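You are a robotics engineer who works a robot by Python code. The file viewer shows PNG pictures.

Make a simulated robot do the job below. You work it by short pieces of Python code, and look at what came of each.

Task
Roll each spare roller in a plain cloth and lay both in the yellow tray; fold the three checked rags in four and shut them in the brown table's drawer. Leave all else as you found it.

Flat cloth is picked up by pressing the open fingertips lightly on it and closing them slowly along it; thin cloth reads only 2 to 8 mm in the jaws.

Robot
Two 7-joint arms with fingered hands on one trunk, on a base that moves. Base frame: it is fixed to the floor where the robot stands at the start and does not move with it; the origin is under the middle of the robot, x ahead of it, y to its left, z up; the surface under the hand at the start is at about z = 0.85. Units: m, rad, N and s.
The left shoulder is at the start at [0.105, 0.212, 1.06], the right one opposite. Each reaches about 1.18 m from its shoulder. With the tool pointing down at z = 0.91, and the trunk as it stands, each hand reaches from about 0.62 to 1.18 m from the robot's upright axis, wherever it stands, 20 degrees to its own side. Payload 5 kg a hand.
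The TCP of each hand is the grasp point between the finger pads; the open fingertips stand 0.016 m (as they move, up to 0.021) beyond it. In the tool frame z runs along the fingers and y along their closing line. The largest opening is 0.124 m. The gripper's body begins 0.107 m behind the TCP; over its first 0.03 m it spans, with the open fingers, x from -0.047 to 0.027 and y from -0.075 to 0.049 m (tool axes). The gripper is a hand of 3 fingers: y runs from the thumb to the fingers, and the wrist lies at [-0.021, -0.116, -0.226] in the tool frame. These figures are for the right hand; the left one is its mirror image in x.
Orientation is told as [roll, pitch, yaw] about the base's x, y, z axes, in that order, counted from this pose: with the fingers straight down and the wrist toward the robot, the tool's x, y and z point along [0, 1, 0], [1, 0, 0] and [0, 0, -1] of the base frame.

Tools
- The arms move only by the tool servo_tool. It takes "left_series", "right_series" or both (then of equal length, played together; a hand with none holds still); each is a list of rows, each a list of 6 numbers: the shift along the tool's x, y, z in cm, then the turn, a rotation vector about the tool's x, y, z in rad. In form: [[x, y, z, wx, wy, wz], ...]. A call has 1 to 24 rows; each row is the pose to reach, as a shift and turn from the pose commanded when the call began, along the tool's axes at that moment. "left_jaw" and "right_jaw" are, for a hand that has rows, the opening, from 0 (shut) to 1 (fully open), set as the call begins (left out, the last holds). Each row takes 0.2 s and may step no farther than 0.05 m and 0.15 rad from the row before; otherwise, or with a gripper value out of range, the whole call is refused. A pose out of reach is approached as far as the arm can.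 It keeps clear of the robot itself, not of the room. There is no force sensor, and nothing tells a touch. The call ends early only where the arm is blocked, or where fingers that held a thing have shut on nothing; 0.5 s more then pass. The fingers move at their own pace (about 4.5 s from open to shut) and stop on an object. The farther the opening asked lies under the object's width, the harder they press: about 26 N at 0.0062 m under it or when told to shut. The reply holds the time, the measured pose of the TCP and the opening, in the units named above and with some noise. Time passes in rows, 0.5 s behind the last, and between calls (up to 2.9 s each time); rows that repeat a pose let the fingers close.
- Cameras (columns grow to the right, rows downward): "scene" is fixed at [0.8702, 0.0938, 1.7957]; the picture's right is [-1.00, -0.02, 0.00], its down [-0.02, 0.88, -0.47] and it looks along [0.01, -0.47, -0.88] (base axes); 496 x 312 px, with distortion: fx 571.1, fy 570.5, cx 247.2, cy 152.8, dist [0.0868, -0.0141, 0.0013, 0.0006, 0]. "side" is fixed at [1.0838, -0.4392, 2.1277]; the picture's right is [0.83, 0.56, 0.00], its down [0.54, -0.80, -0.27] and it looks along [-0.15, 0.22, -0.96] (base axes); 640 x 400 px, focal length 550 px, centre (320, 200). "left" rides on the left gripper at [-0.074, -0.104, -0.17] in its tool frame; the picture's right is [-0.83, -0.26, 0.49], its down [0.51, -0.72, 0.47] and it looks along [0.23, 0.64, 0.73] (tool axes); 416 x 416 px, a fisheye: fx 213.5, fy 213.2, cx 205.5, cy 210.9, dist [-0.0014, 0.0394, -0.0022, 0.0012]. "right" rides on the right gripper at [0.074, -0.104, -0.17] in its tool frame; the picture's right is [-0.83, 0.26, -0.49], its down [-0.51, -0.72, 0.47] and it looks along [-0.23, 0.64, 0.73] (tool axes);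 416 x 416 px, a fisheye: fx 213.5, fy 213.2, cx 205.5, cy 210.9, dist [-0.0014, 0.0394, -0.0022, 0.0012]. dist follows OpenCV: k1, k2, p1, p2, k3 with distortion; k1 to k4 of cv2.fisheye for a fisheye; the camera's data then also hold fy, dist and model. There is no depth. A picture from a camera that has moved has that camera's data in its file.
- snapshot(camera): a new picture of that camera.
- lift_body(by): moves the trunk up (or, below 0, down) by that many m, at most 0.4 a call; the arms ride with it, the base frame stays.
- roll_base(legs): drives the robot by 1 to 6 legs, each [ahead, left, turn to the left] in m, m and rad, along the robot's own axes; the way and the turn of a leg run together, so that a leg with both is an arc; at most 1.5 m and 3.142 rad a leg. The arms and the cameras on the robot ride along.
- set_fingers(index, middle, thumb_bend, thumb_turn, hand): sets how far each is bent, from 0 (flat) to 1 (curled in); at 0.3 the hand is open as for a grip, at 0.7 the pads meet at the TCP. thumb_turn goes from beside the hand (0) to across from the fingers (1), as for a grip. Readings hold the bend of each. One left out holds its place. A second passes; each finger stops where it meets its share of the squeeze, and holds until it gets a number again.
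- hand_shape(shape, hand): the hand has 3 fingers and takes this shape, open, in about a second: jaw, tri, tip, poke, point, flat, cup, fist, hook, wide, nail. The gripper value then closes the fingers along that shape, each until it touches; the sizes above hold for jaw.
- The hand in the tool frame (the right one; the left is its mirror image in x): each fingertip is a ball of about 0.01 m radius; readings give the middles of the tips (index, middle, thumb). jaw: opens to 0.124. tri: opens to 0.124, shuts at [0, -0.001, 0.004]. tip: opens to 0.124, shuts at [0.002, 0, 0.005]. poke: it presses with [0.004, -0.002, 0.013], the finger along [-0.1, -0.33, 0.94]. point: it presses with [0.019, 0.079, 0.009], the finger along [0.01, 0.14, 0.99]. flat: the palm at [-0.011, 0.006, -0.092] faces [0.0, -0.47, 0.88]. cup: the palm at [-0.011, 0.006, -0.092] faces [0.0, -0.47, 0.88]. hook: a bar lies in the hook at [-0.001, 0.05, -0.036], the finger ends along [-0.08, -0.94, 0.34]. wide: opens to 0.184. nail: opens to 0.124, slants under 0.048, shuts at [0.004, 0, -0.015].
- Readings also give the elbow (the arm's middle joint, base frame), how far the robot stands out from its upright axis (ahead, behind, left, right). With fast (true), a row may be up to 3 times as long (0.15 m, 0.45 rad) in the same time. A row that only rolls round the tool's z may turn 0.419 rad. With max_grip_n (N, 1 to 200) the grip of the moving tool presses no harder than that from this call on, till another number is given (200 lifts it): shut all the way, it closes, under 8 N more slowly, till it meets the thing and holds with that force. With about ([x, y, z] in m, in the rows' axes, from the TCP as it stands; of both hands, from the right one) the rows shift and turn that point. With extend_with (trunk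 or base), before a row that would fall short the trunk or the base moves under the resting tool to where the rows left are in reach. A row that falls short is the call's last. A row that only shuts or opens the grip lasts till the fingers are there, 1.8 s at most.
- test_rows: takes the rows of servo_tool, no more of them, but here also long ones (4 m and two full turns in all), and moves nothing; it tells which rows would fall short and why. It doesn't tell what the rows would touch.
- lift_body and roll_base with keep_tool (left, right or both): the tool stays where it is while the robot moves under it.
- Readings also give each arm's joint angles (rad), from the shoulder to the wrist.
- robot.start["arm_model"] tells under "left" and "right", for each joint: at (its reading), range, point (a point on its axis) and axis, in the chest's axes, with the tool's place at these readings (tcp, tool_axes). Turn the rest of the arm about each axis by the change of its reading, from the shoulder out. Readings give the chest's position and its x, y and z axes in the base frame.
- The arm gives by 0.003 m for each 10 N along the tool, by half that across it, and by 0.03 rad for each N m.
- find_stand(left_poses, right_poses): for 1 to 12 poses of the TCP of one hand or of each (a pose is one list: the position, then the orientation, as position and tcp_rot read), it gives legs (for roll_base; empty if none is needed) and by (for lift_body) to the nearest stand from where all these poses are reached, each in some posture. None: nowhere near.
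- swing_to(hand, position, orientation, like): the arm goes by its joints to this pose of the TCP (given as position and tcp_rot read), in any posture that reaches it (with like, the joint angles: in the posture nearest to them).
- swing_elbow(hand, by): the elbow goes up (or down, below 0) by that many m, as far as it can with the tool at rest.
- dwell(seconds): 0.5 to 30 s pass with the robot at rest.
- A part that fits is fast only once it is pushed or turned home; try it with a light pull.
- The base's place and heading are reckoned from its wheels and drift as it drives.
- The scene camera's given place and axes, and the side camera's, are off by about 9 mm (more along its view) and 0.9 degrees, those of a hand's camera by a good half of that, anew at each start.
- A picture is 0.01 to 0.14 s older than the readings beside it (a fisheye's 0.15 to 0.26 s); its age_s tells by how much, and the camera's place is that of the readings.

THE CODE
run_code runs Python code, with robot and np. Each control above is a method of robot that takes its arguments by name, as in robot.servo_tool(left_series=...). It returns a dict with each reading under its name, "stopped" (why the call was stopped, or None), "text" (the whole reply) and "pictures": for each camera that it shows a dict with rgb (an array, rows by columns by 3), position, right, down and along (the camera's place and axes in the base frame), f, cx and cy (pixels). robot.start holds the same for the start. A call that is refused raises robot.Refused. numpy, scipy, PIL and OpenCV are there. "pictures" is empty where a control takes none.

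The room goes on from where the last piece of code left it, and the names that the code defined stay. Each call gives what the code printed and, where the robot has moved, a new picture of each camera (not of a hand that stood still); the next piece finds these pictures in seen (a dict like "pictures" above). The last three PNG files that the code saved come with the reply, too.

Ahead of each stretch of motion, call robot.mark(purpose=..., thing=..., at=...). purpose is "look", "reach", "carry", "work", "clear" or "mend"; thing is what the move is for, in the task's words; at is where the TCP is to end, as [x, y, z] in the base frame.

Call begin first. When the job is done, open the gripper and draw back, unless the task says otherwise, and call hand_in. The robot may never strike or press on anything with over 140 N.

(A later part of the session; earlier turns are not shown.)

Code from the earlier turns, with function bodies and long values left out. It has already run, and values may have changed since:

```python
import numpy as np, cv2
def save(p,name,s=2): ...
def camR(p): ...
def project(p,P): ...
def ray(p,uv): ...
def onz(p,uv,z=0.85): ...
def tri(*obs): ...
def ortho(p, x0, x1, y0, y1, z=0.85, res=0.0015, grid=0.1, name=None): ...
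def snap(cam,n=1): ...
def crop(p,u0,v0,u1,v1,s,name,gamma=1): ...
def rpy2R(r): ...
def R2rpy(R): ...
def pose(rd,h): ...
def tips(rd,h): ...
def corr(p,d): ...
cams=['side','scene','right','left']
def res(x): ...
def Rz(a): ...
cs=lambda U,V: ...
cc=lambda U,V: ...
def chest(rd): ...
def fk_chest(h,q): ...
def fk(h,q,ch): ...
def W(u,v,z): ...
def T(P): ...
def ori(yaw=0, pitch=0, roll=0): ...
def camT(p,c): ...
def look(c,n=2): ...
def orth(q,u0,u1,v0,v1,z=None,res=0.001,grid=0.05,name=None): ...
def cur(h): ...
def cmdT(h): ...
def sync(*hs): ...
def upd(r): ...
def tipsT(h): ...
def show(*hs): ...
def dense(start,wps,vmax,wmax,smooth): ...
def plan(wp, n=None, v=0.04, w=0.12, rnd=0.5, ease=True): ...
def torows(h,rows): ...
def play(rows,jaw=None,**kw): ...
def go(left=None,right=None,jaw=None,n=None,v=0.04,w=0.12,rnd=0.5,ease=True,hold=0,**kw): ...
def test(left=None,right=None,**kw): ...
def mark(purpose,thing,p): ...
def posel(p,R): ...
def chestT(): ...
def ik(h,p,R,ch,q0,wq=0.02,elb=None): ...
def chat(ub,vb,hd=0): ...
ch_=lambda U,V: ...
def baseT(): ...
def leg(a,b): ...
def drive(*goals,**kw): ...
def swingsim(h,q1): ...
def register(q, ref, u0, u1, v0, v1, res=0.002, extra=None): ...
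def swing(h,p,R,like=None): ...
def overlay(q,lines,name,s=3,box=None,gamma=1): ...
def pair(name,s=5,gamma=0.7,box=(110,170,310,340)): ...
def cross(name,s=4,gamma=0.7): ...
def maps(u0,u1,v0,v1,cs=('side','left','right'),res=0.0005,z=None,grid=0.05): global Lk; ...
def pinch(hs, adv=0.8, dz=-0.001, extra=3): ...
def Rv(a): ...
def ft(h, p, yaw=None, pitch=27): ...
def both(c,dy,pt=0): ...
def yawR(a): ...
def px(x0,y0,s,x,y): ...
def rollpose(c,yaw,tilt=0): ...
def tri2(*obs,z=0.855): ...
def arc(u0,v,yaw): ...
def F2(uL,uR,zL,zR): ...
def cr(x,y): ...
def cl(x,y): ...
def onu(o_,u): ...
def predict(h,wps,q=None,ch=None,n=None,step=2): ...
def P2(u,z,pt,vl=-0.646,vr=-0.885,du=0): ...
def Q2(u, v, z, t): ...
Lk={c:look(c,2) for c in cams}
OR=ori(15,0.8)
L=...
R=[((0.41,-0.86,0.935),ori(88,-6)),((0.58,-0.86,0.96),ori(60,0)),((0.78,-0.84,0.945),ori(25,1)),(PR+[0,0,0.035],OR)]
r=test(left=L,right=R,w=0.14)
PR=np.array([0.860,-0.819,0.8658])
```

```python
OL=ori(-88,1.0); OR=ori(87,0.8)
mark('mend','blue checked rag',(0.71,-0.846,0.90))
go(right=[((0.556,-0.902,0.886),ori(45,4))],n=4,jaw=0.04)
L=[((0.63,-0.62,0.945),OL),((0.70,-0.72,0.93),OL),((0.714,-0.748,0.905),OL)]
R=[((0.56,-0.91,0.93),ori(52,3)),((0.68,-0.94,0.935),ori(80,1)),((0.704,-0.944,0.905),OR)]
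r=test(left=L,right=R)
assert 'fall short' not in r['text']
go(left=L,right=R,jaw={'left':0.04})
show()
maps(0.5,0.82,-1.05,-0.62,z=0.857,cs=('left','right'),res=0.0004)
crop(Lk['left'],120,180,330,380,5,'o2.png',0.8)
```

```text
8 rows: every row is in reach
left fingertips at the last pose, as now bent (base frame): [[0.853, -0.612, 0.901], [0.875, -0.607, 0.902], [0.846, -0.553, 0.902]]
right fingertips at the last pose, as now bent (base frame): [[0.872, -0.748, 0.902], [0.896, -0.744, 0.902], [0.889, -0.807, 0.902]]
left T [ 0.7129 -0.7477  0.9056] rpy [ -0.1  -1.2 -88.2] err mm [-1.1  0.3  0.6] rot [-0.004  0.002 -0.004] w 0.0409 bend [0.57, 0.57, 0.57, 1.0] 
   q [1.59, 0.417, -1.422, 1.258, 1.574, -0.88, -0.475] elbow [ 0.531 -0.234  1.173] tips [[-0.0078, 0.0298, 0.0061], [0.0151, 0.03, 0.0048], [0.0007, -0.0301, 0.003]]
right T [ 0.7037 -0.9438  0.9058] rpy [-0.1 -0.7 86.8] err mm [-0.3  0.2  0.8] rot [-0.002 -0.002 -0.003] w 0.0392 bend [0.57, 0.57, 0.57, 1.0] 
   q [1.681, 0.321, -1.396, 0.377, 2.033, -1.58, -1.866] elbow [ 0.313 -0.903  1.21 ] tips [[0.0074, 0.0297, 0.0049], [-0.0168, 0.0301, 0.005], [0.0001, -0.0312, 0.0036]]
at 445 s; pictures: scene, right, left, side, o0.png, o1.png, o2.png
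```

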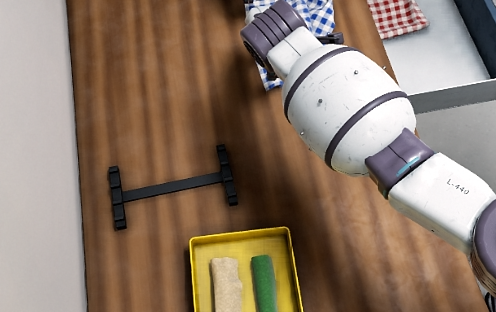

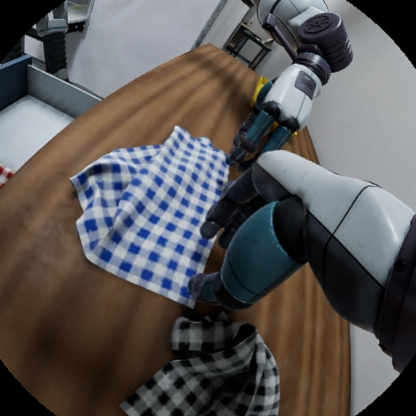

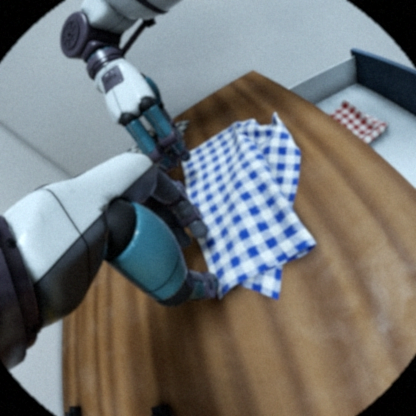

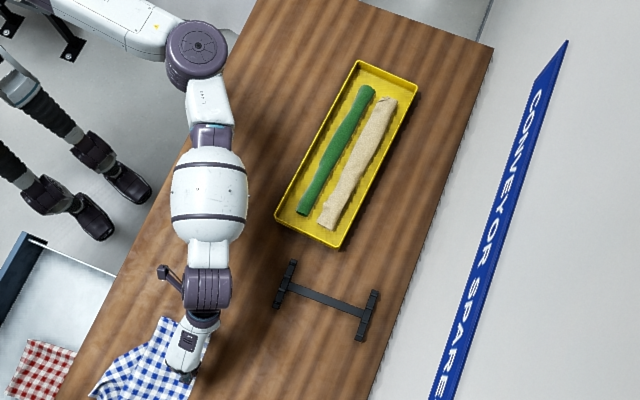

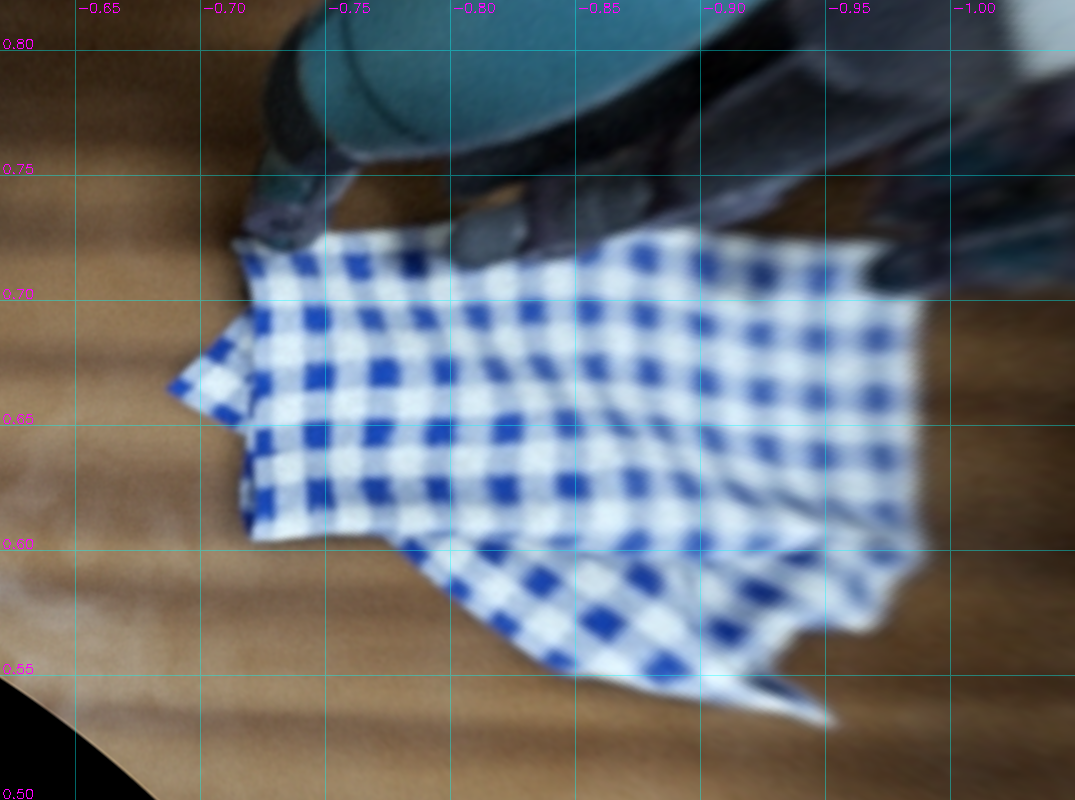

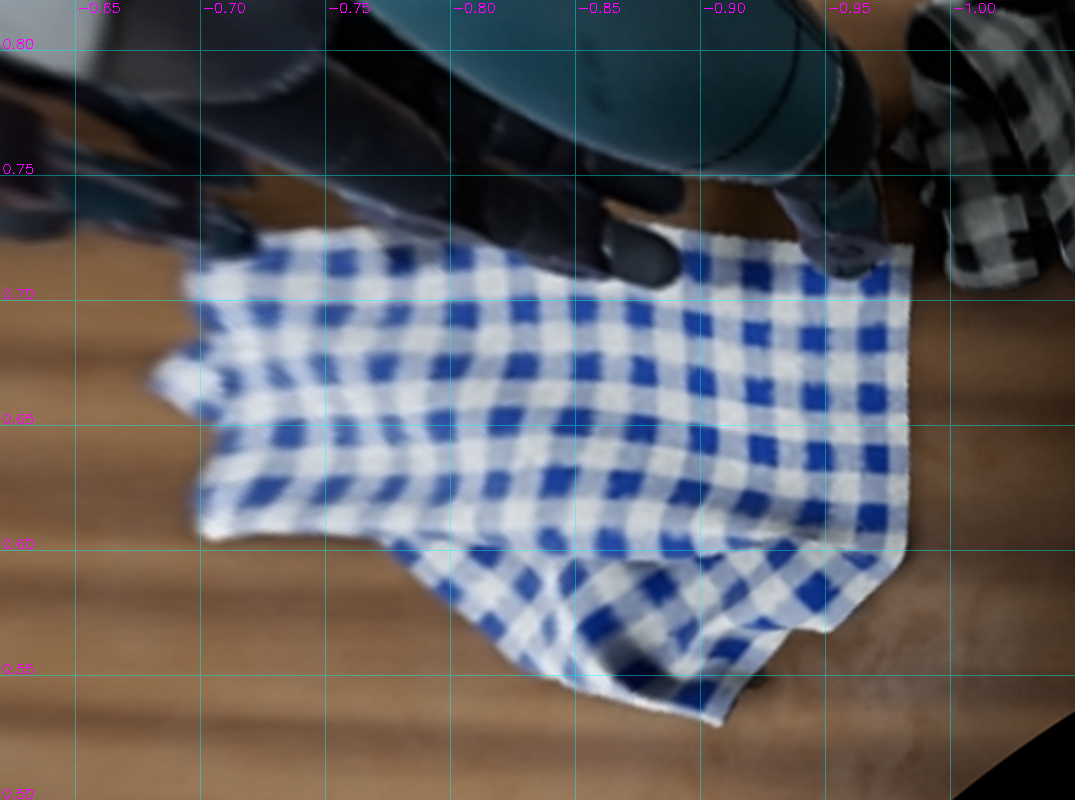

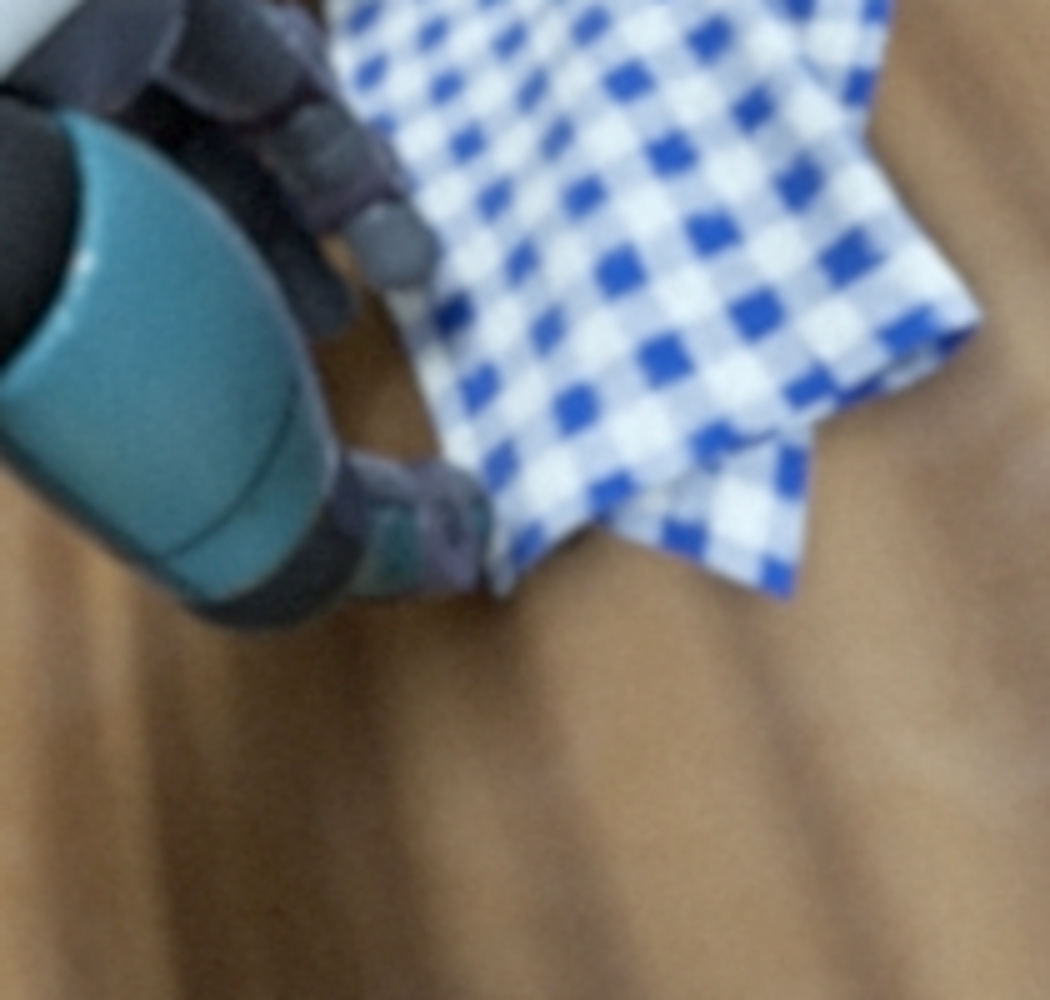

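```python
OL=ori(-93,1.0); OR=Rv(-6)@ori(80,0.8)
PL=np.array([0.7165,-0.760,0.8675]); PR=np.array([0.712,-0.940,0.8665])
r=test(left=[(PL,OL)],right=[(PR,OR)])
assert 'fall short' not in r['text']
go(left=[(PL+[0,0,0.01],OL),(PL,OL)],right=[(PR+[0,0,0.01],OR),(PR,OR)],n=5)
show(); print(tipsT('left'),tipsT('right'))
go(left=[(PL,OL)],right=[(PR,OR)],n=7,ease=False,jaw=0.0,max_grip_n=11)
go(left=[((0.712,-0.756,0.92),OL)],right=[((0.706,-0.942,0.92),OR)],n=5)
show()
Lk={c:look(c,2) for c in cams}
save(Lk['right'],'a.png',2); save(Lk['left'],'b.png',2)
```

```text
3 rows: every row is in reach
left fingertips at the last pose, as now bent (base frame): [[0.855, -0.624, 0.864], [0.878, -0.621, 0.865], [0.855, -0.563, 0.865]]
right fingertips at the last pose, as now bent (base frame): [[0.883, -0.741, 0.863], [0.907, -0.74, 0.865], [0.893, -0.801, 0.863]]
left T [ 0.7154 -0.7603  0.8708] rpy [ -0.1  -1.2 -92.8] err mm [-1.1 -0.3  3.3] rot [-0.003  0.002  0.003] w 0.041 bend [0.57, 0.57, 0.57, 1.0] 
   q [1.557, 0.356, -1.417, 1.14, 1.648, -0.888, -0.654] elbow [ 0.525 -0.262  1.156] tips [[-0.0078, 0.0298, 0.0061], [0.0151, 0.03, 0.0048], [0.0007, -0.0301, 0.003]]
right T [ 0.7118 -0.9407  0.8708] rpy [-5.9 -1.7 80.1] err mm [-0.2 -0.7  4.3] rot [-0.002  0.001 -0.   ] w 0.0396 bend [0.57, 0.57, 0.58, 1.0] 
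   q [1.602, 0.435, -1.346, 0.597, 2.032, -1.363, -1.768] elbow [ 0.272 -0.943  1.181] tips [[0.0074, 0.0297, 0.0049], [-0.0168, 0.0301, 0.005], [-0.0009, -0.0312, 0.0041]]
[[ 0.7061 -0.7898  0.8653]
 [ 0.729  -0.7911  0.8666]
 [ 0.7175 -0.7303  0.8672]] [[ 0.7101 -0.9102  0.8661]
 [ 0.7339 -0.914   0.8685]
 [ 0.7077 -0.9716  0.8659]]
left T [ 0.7115 -0.756   0.9211] rpy [ -0.1  -1.2 -92.8] err mm [-0.5 -0.   1.1] rot [-0.003  0.002  0.003] w 0.0 bend [0.68, 0.71, 0.7, 1.0] 
   q [1.604, 0.393, -1.4, 1.223, 1.635, -0.934, -0.583] elbow [ 0.532 -0.246  1.178] tips [[-0.0085, 0.0142, 0.0032], [0.0148, 0.0038, 0.0035], [-0.0015, -0.0033, 0.0015]]
right T [ 0.7065 -0.9422  0.9212] rpy [-5.8 -1.9 80.1] err mm [ 0.5 -0.2  1.2] rot [ 0.001  0.002 -0.   ] w 0.0 bend [0.7, 0.71, 0.7, 1.0] 
   q [1.651, 0.504, -1.361, 0.73, 2.047, -1.374, -1.681] elbow [ 0.255 -0.969  1.204] tips [[0.0078, 0.0107, 0.0052], [-0.0161, 0.0024, 0.0053], [-0.0008, -0.0068, 0.0025]]
at 452 s; pictures: scene, right, left, side, a.png, b.png
```

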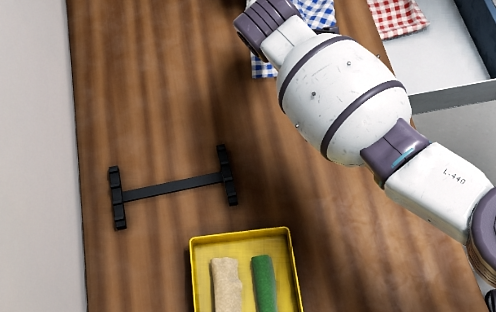

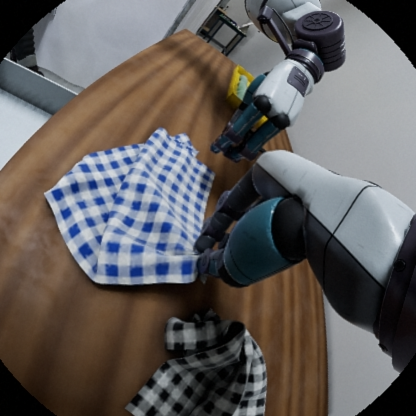

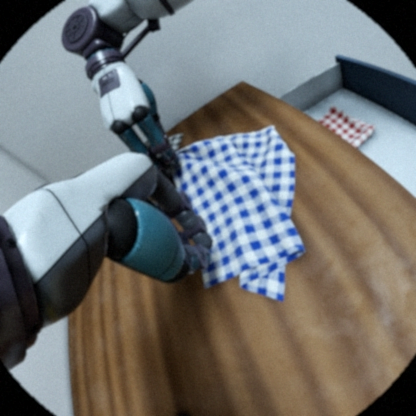

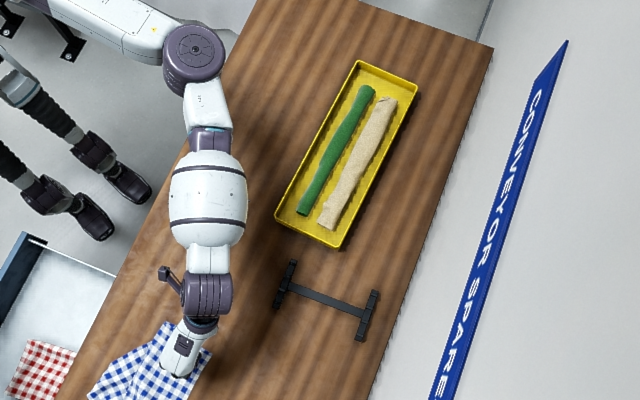

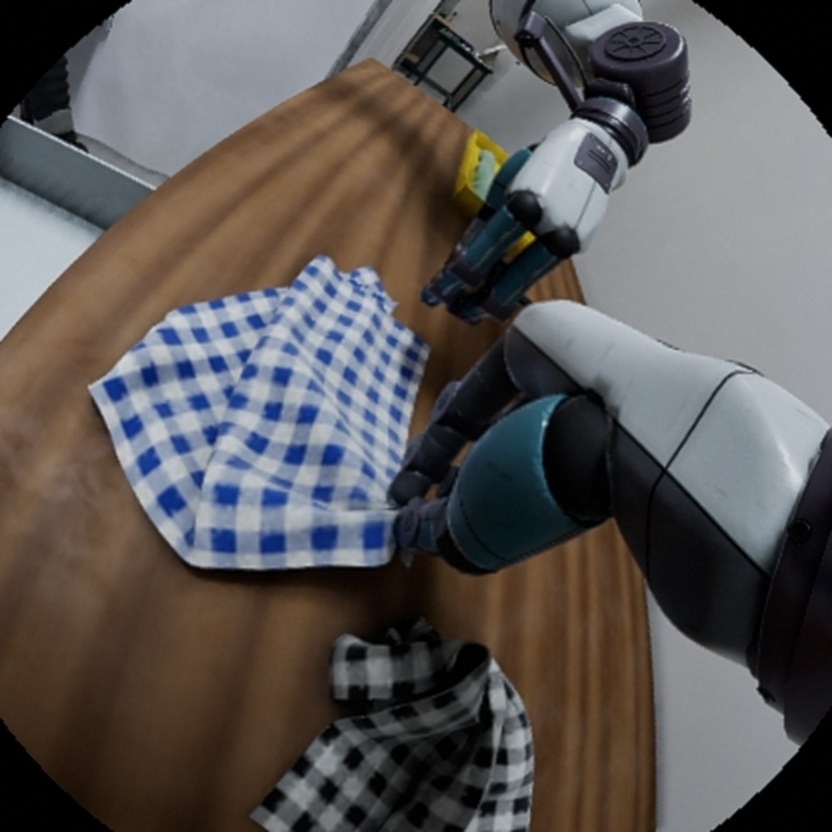

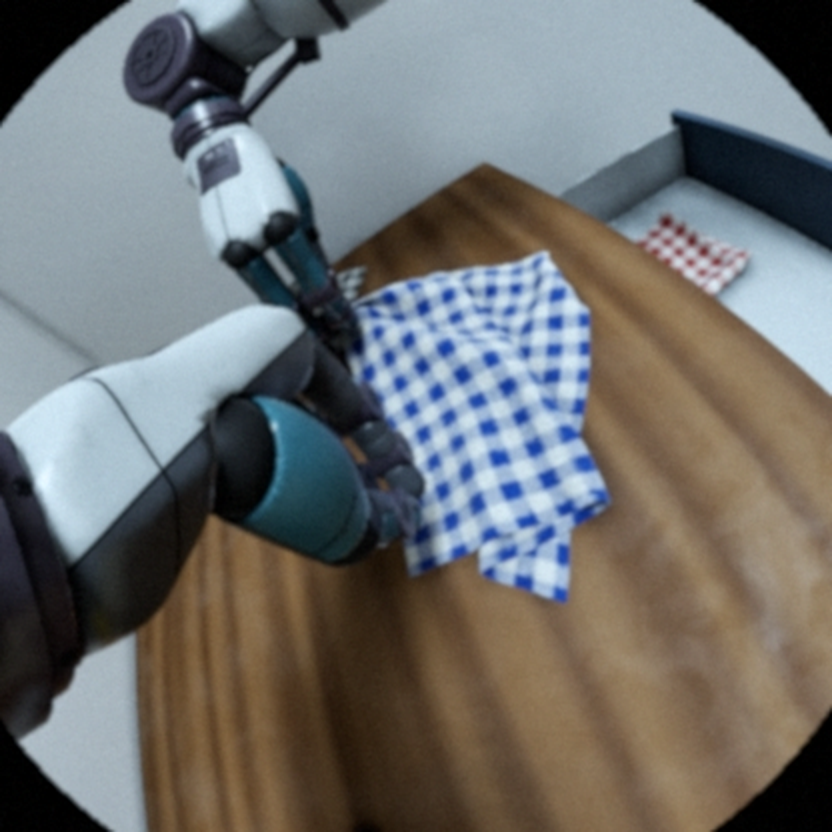

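```python
go(left=[((0.712,-0.752,0.915),OL)],right=[((0.706,-0.935,0.895),OR)],n=7,jaw={'left':0.04})
maps(0.55,0.82,-1.0,-0.65,z=0.855,cs=('left','side','right'),res=0.0004)
```

```text
at 454 s; pictures: scene, right, left, side, o0.png, o1.png, o2.png
```

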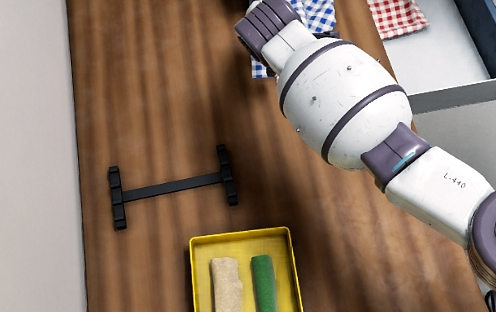

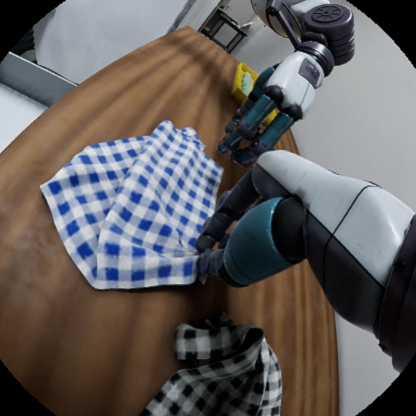

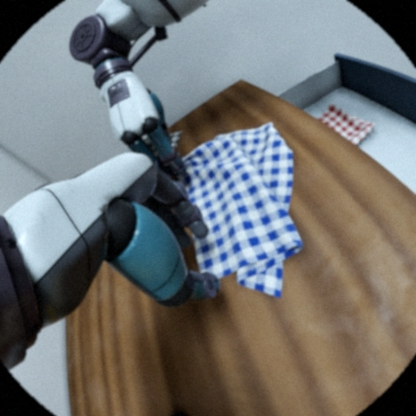

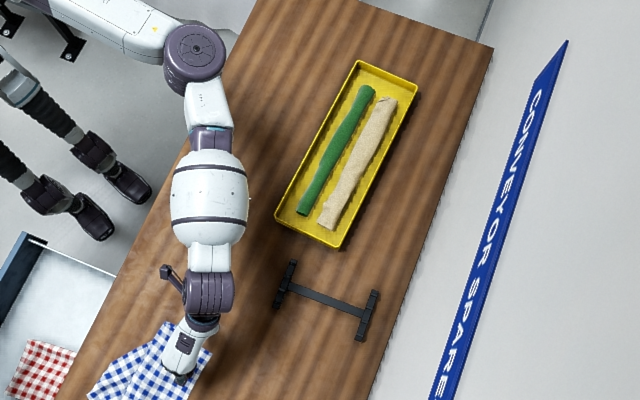

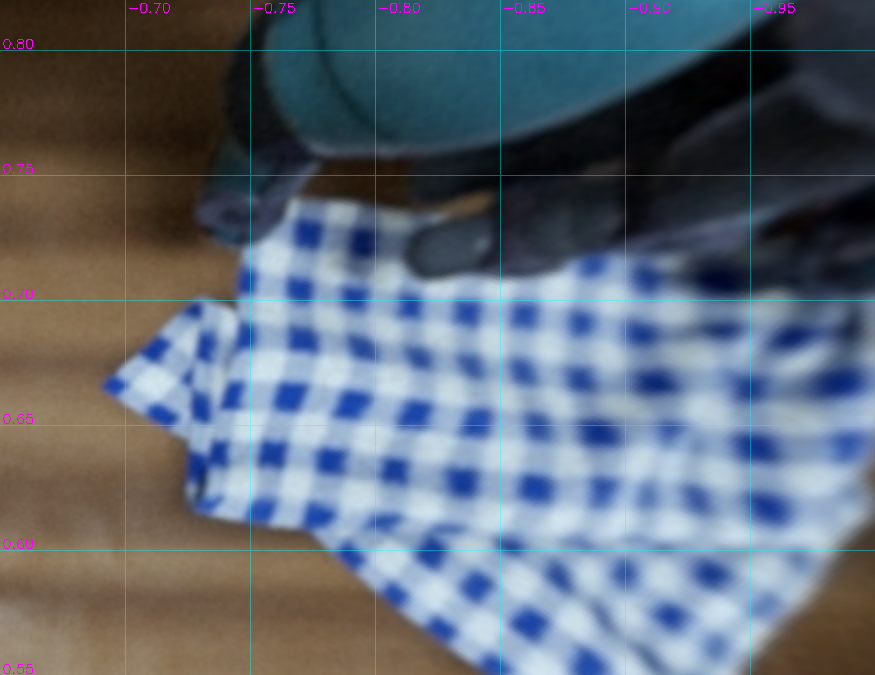

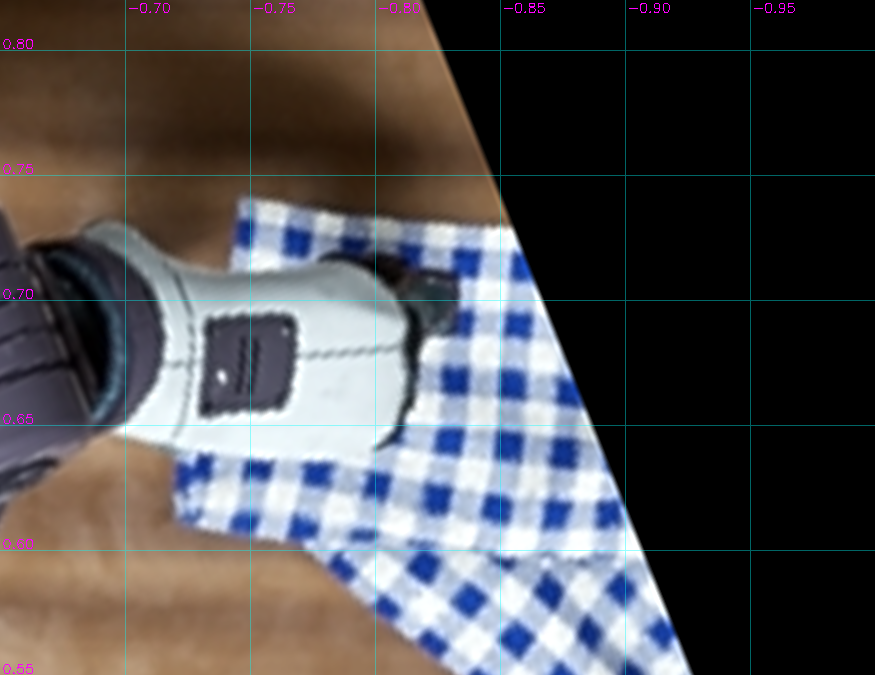

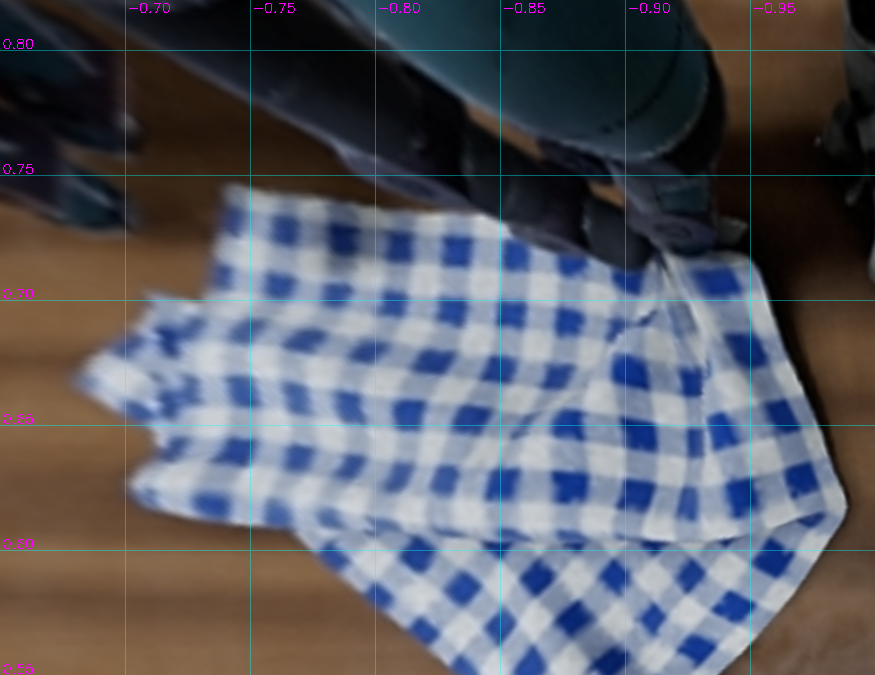

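```python
show('left','right')
maps(0.40,0.95,-1.2,-0.45)
```

```text
left T [ 0.7108 -0.7521  0.9156] rpy [ -0.1  -1.3 -92.8] err mm [-1.2 -0.1  0.6] rot [-0.005  0.002  0.003] w 0.0391 bend [0.57, 0.57, 0.58, 1.0] 
   q [1.595, 0.4, -1.398, 1.227, 1.632, -0.929, -0.586] elbow [ 0.531 -0.243  1.174] tips [[-0.0084, 0.0292, 0.005], [0.0156, 0.0298, 0.0056], [-0.0008, -0.0312, 0.0046]]
right T [ 0.7065 -0.9351  0.8964] rpy [-5.8 -1.9 80.2] err mm [ 0.5 -0.1  1.4] rot [0.001 0.002 0.001] w 0.0 bend [0.7, 0.71, 0.7, 1.0] 
   q [1.62, 0.489, -1.353, 0.716, 2.037, -1.354, -1.696] elbow [ 0.256 -0.964  1.191] tips [[0.0078, 0.0107, 0.0052], [-0.0161, 0.0024, 0.0053], [-0.0008, -0.0068, 0.0025]]
at 454 s; pictures: o0.png, o1.png, o2.png
```

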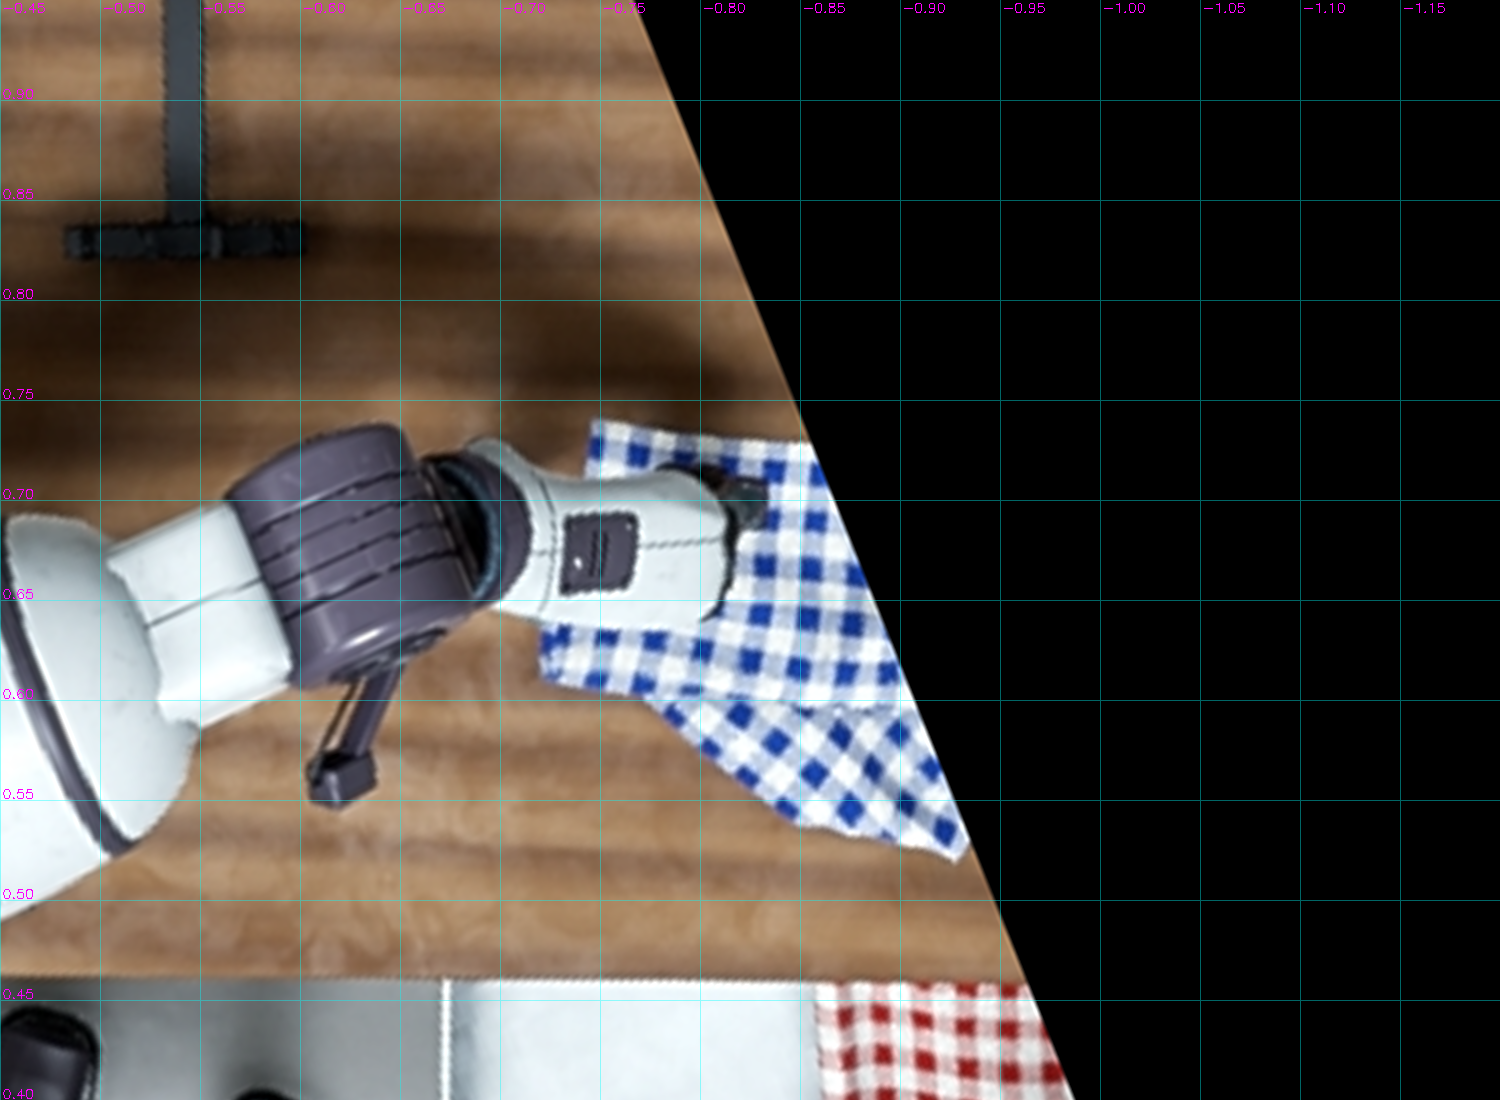

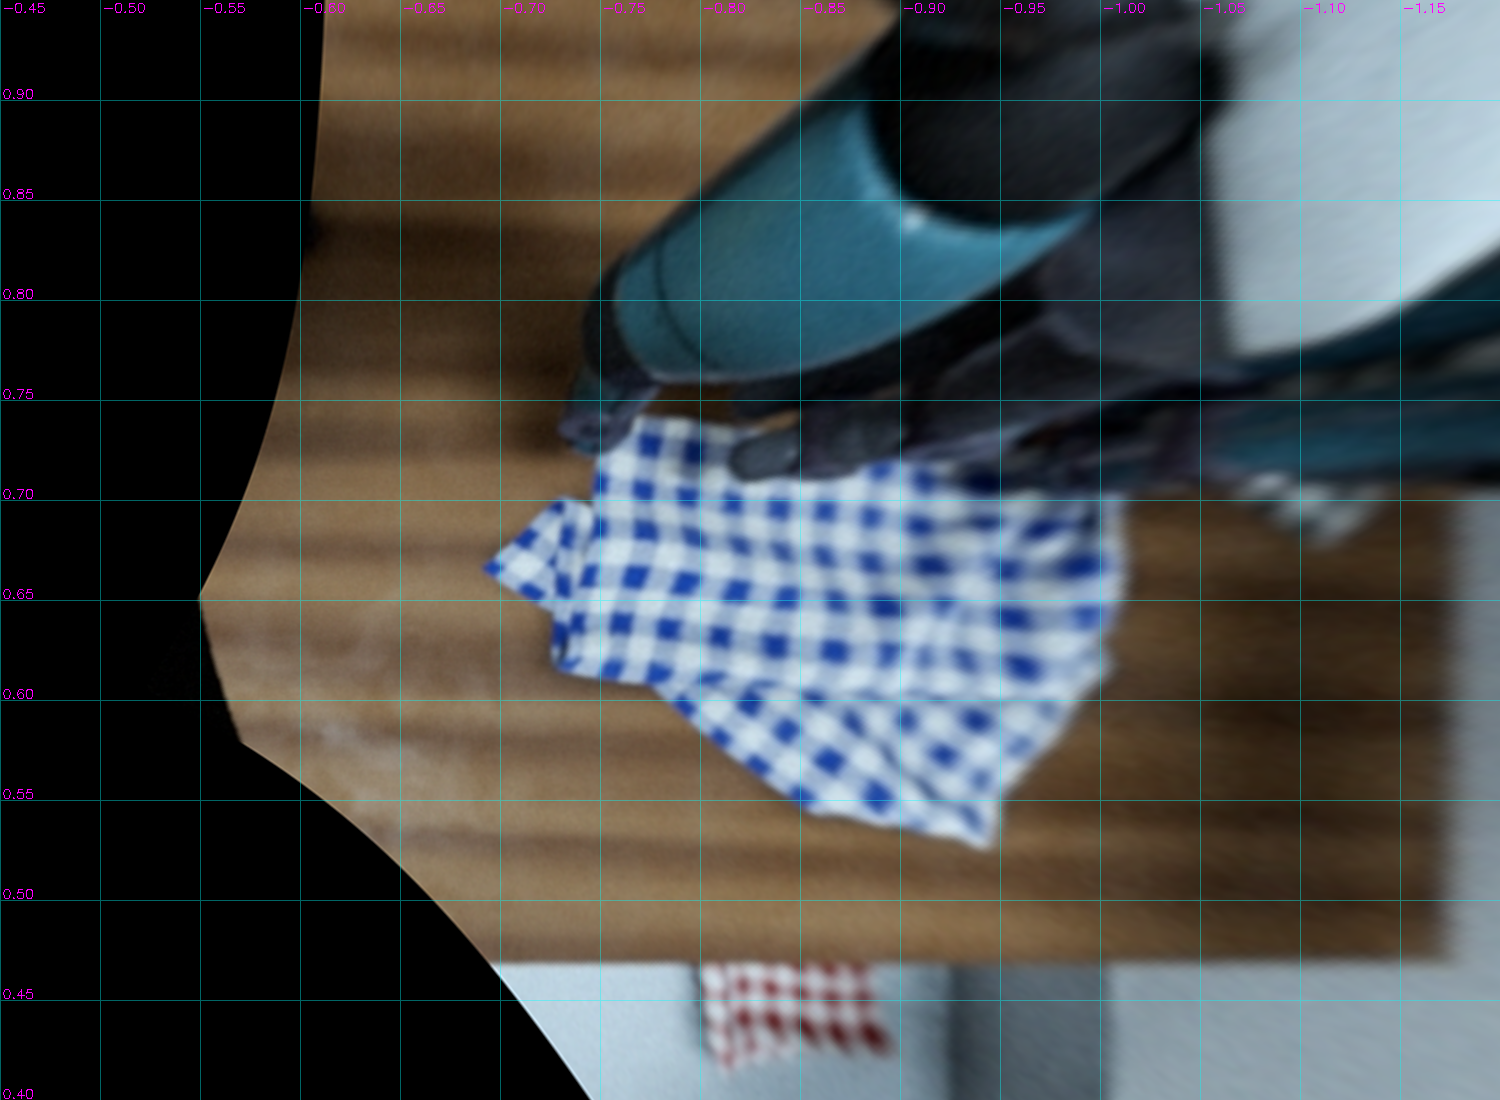

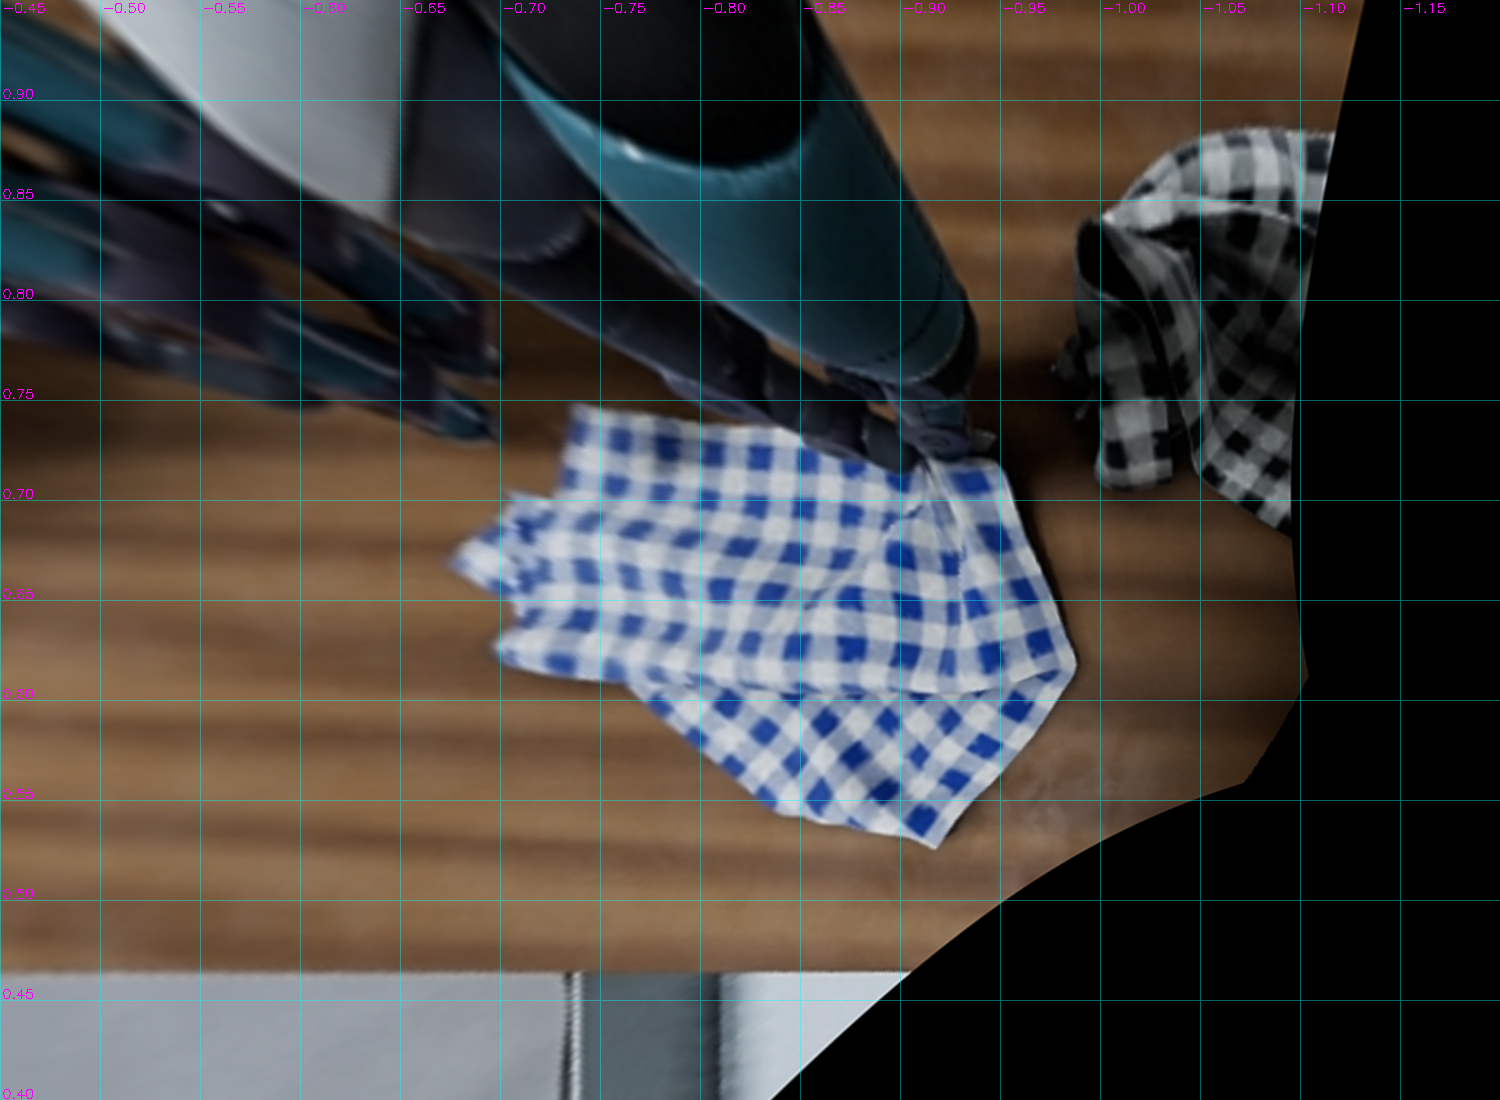

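```python
OL=ori(-93,1.6)
mark('mend','blue checked rag',(0.722,-0.792,0.8662))
go(left=[((0.722,-0.792,0.885),OL),((0.722,-0.792,0.8662),OL)],jaw={'left':0.04},v=0.03,hold=1)
show('left')
go(left=[((0.722,-0.792,0.8662),OL)],jaw={'left':0.0},n=8,max_grip_n=11)
show('left')
go(left=[((0.720,-0.780,0.905),OL)],v=0.025)
show('left','right')
maps(0.45,0.85,-1.1,-0.55)
```

```text
left T [ 0.7215 -0.7921  0.8707] rpy [  0.1  -1.5 -92.8] err mm [-0.5 -0.1  4.5] rot [ 0.002 -0.002  0.004] w 0.0394 bend [0.57, 0.57, 0.57, 1.0] 
   q [1.566, 0.283, -1.41, 1.045, 1.656, -0.89, -0.684] elbow [ 0.522 -0.297  1.156] tips [[-0.0084, 0.0292, 0.005], [0.0156, 0.0298, 0.0056], [0.0, -0.0313, 0.0018]]
left T [ 0.7217 -0.7913  0.8718] rpy [  0.1  -1.6 -92.8] err mm [-0.3  0.7  5.6] rot [-0.    -0.002  0.004] w 0.0 bend [0.7, 0.71, 0.7, 1.0] 
   q [1.566, 0.284, -1.408, 1.045, 1.656, -0.89, -0.684] elbow [ 0.522 -0.296  1.156] tips [[-0.0098, 0.0038, 0.0041], [0.0159, 0.0016, 0.005], [0.0, -0.013, 0.0043]]
left T [ 0.7198 -0.7804  0.9067] rpy [  0.2  -1.8 -92.9] err mm [-0.2 -0.4  1.7] rot [-0.004 -0.003  0.002] w 0.0 bend [0.7, 0.71, 0.7, 1.0] 
   q [1.592, 0.333, -1.393, 1.133, 1.642, -0.92, -0.632] elbow [ 0.528 -0.275  1.17 ] tips [[-0.0098, 0.0038, 0.0041], [0.0159, 0.0016, 0.005], [0.0, -0.0121, 0.0049]]
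right T [ 0.7063 -0.9358  0.8962] rpy [-5.8 -1.9 80.2] err mm [ 0.3 -0.8  1.2] rot [0.001 0.002 0.001] w 0.0 bend [0.69, 0.72, 0.7, 1.0] 
   q [1.62, 0.49, -1.353, 0.716, 2.037, -1.354, -1.696] elbow [ 0.256 -0.964  1.191] tips [[0.0078, 0.0107, 0.0052], [-0.0151, 0.0011, 0.0051], [0.0006, -0.0054, 0.0029]]
at 461 s; pictures: scene, left, side, o0.png, o1.png, o2.png
```

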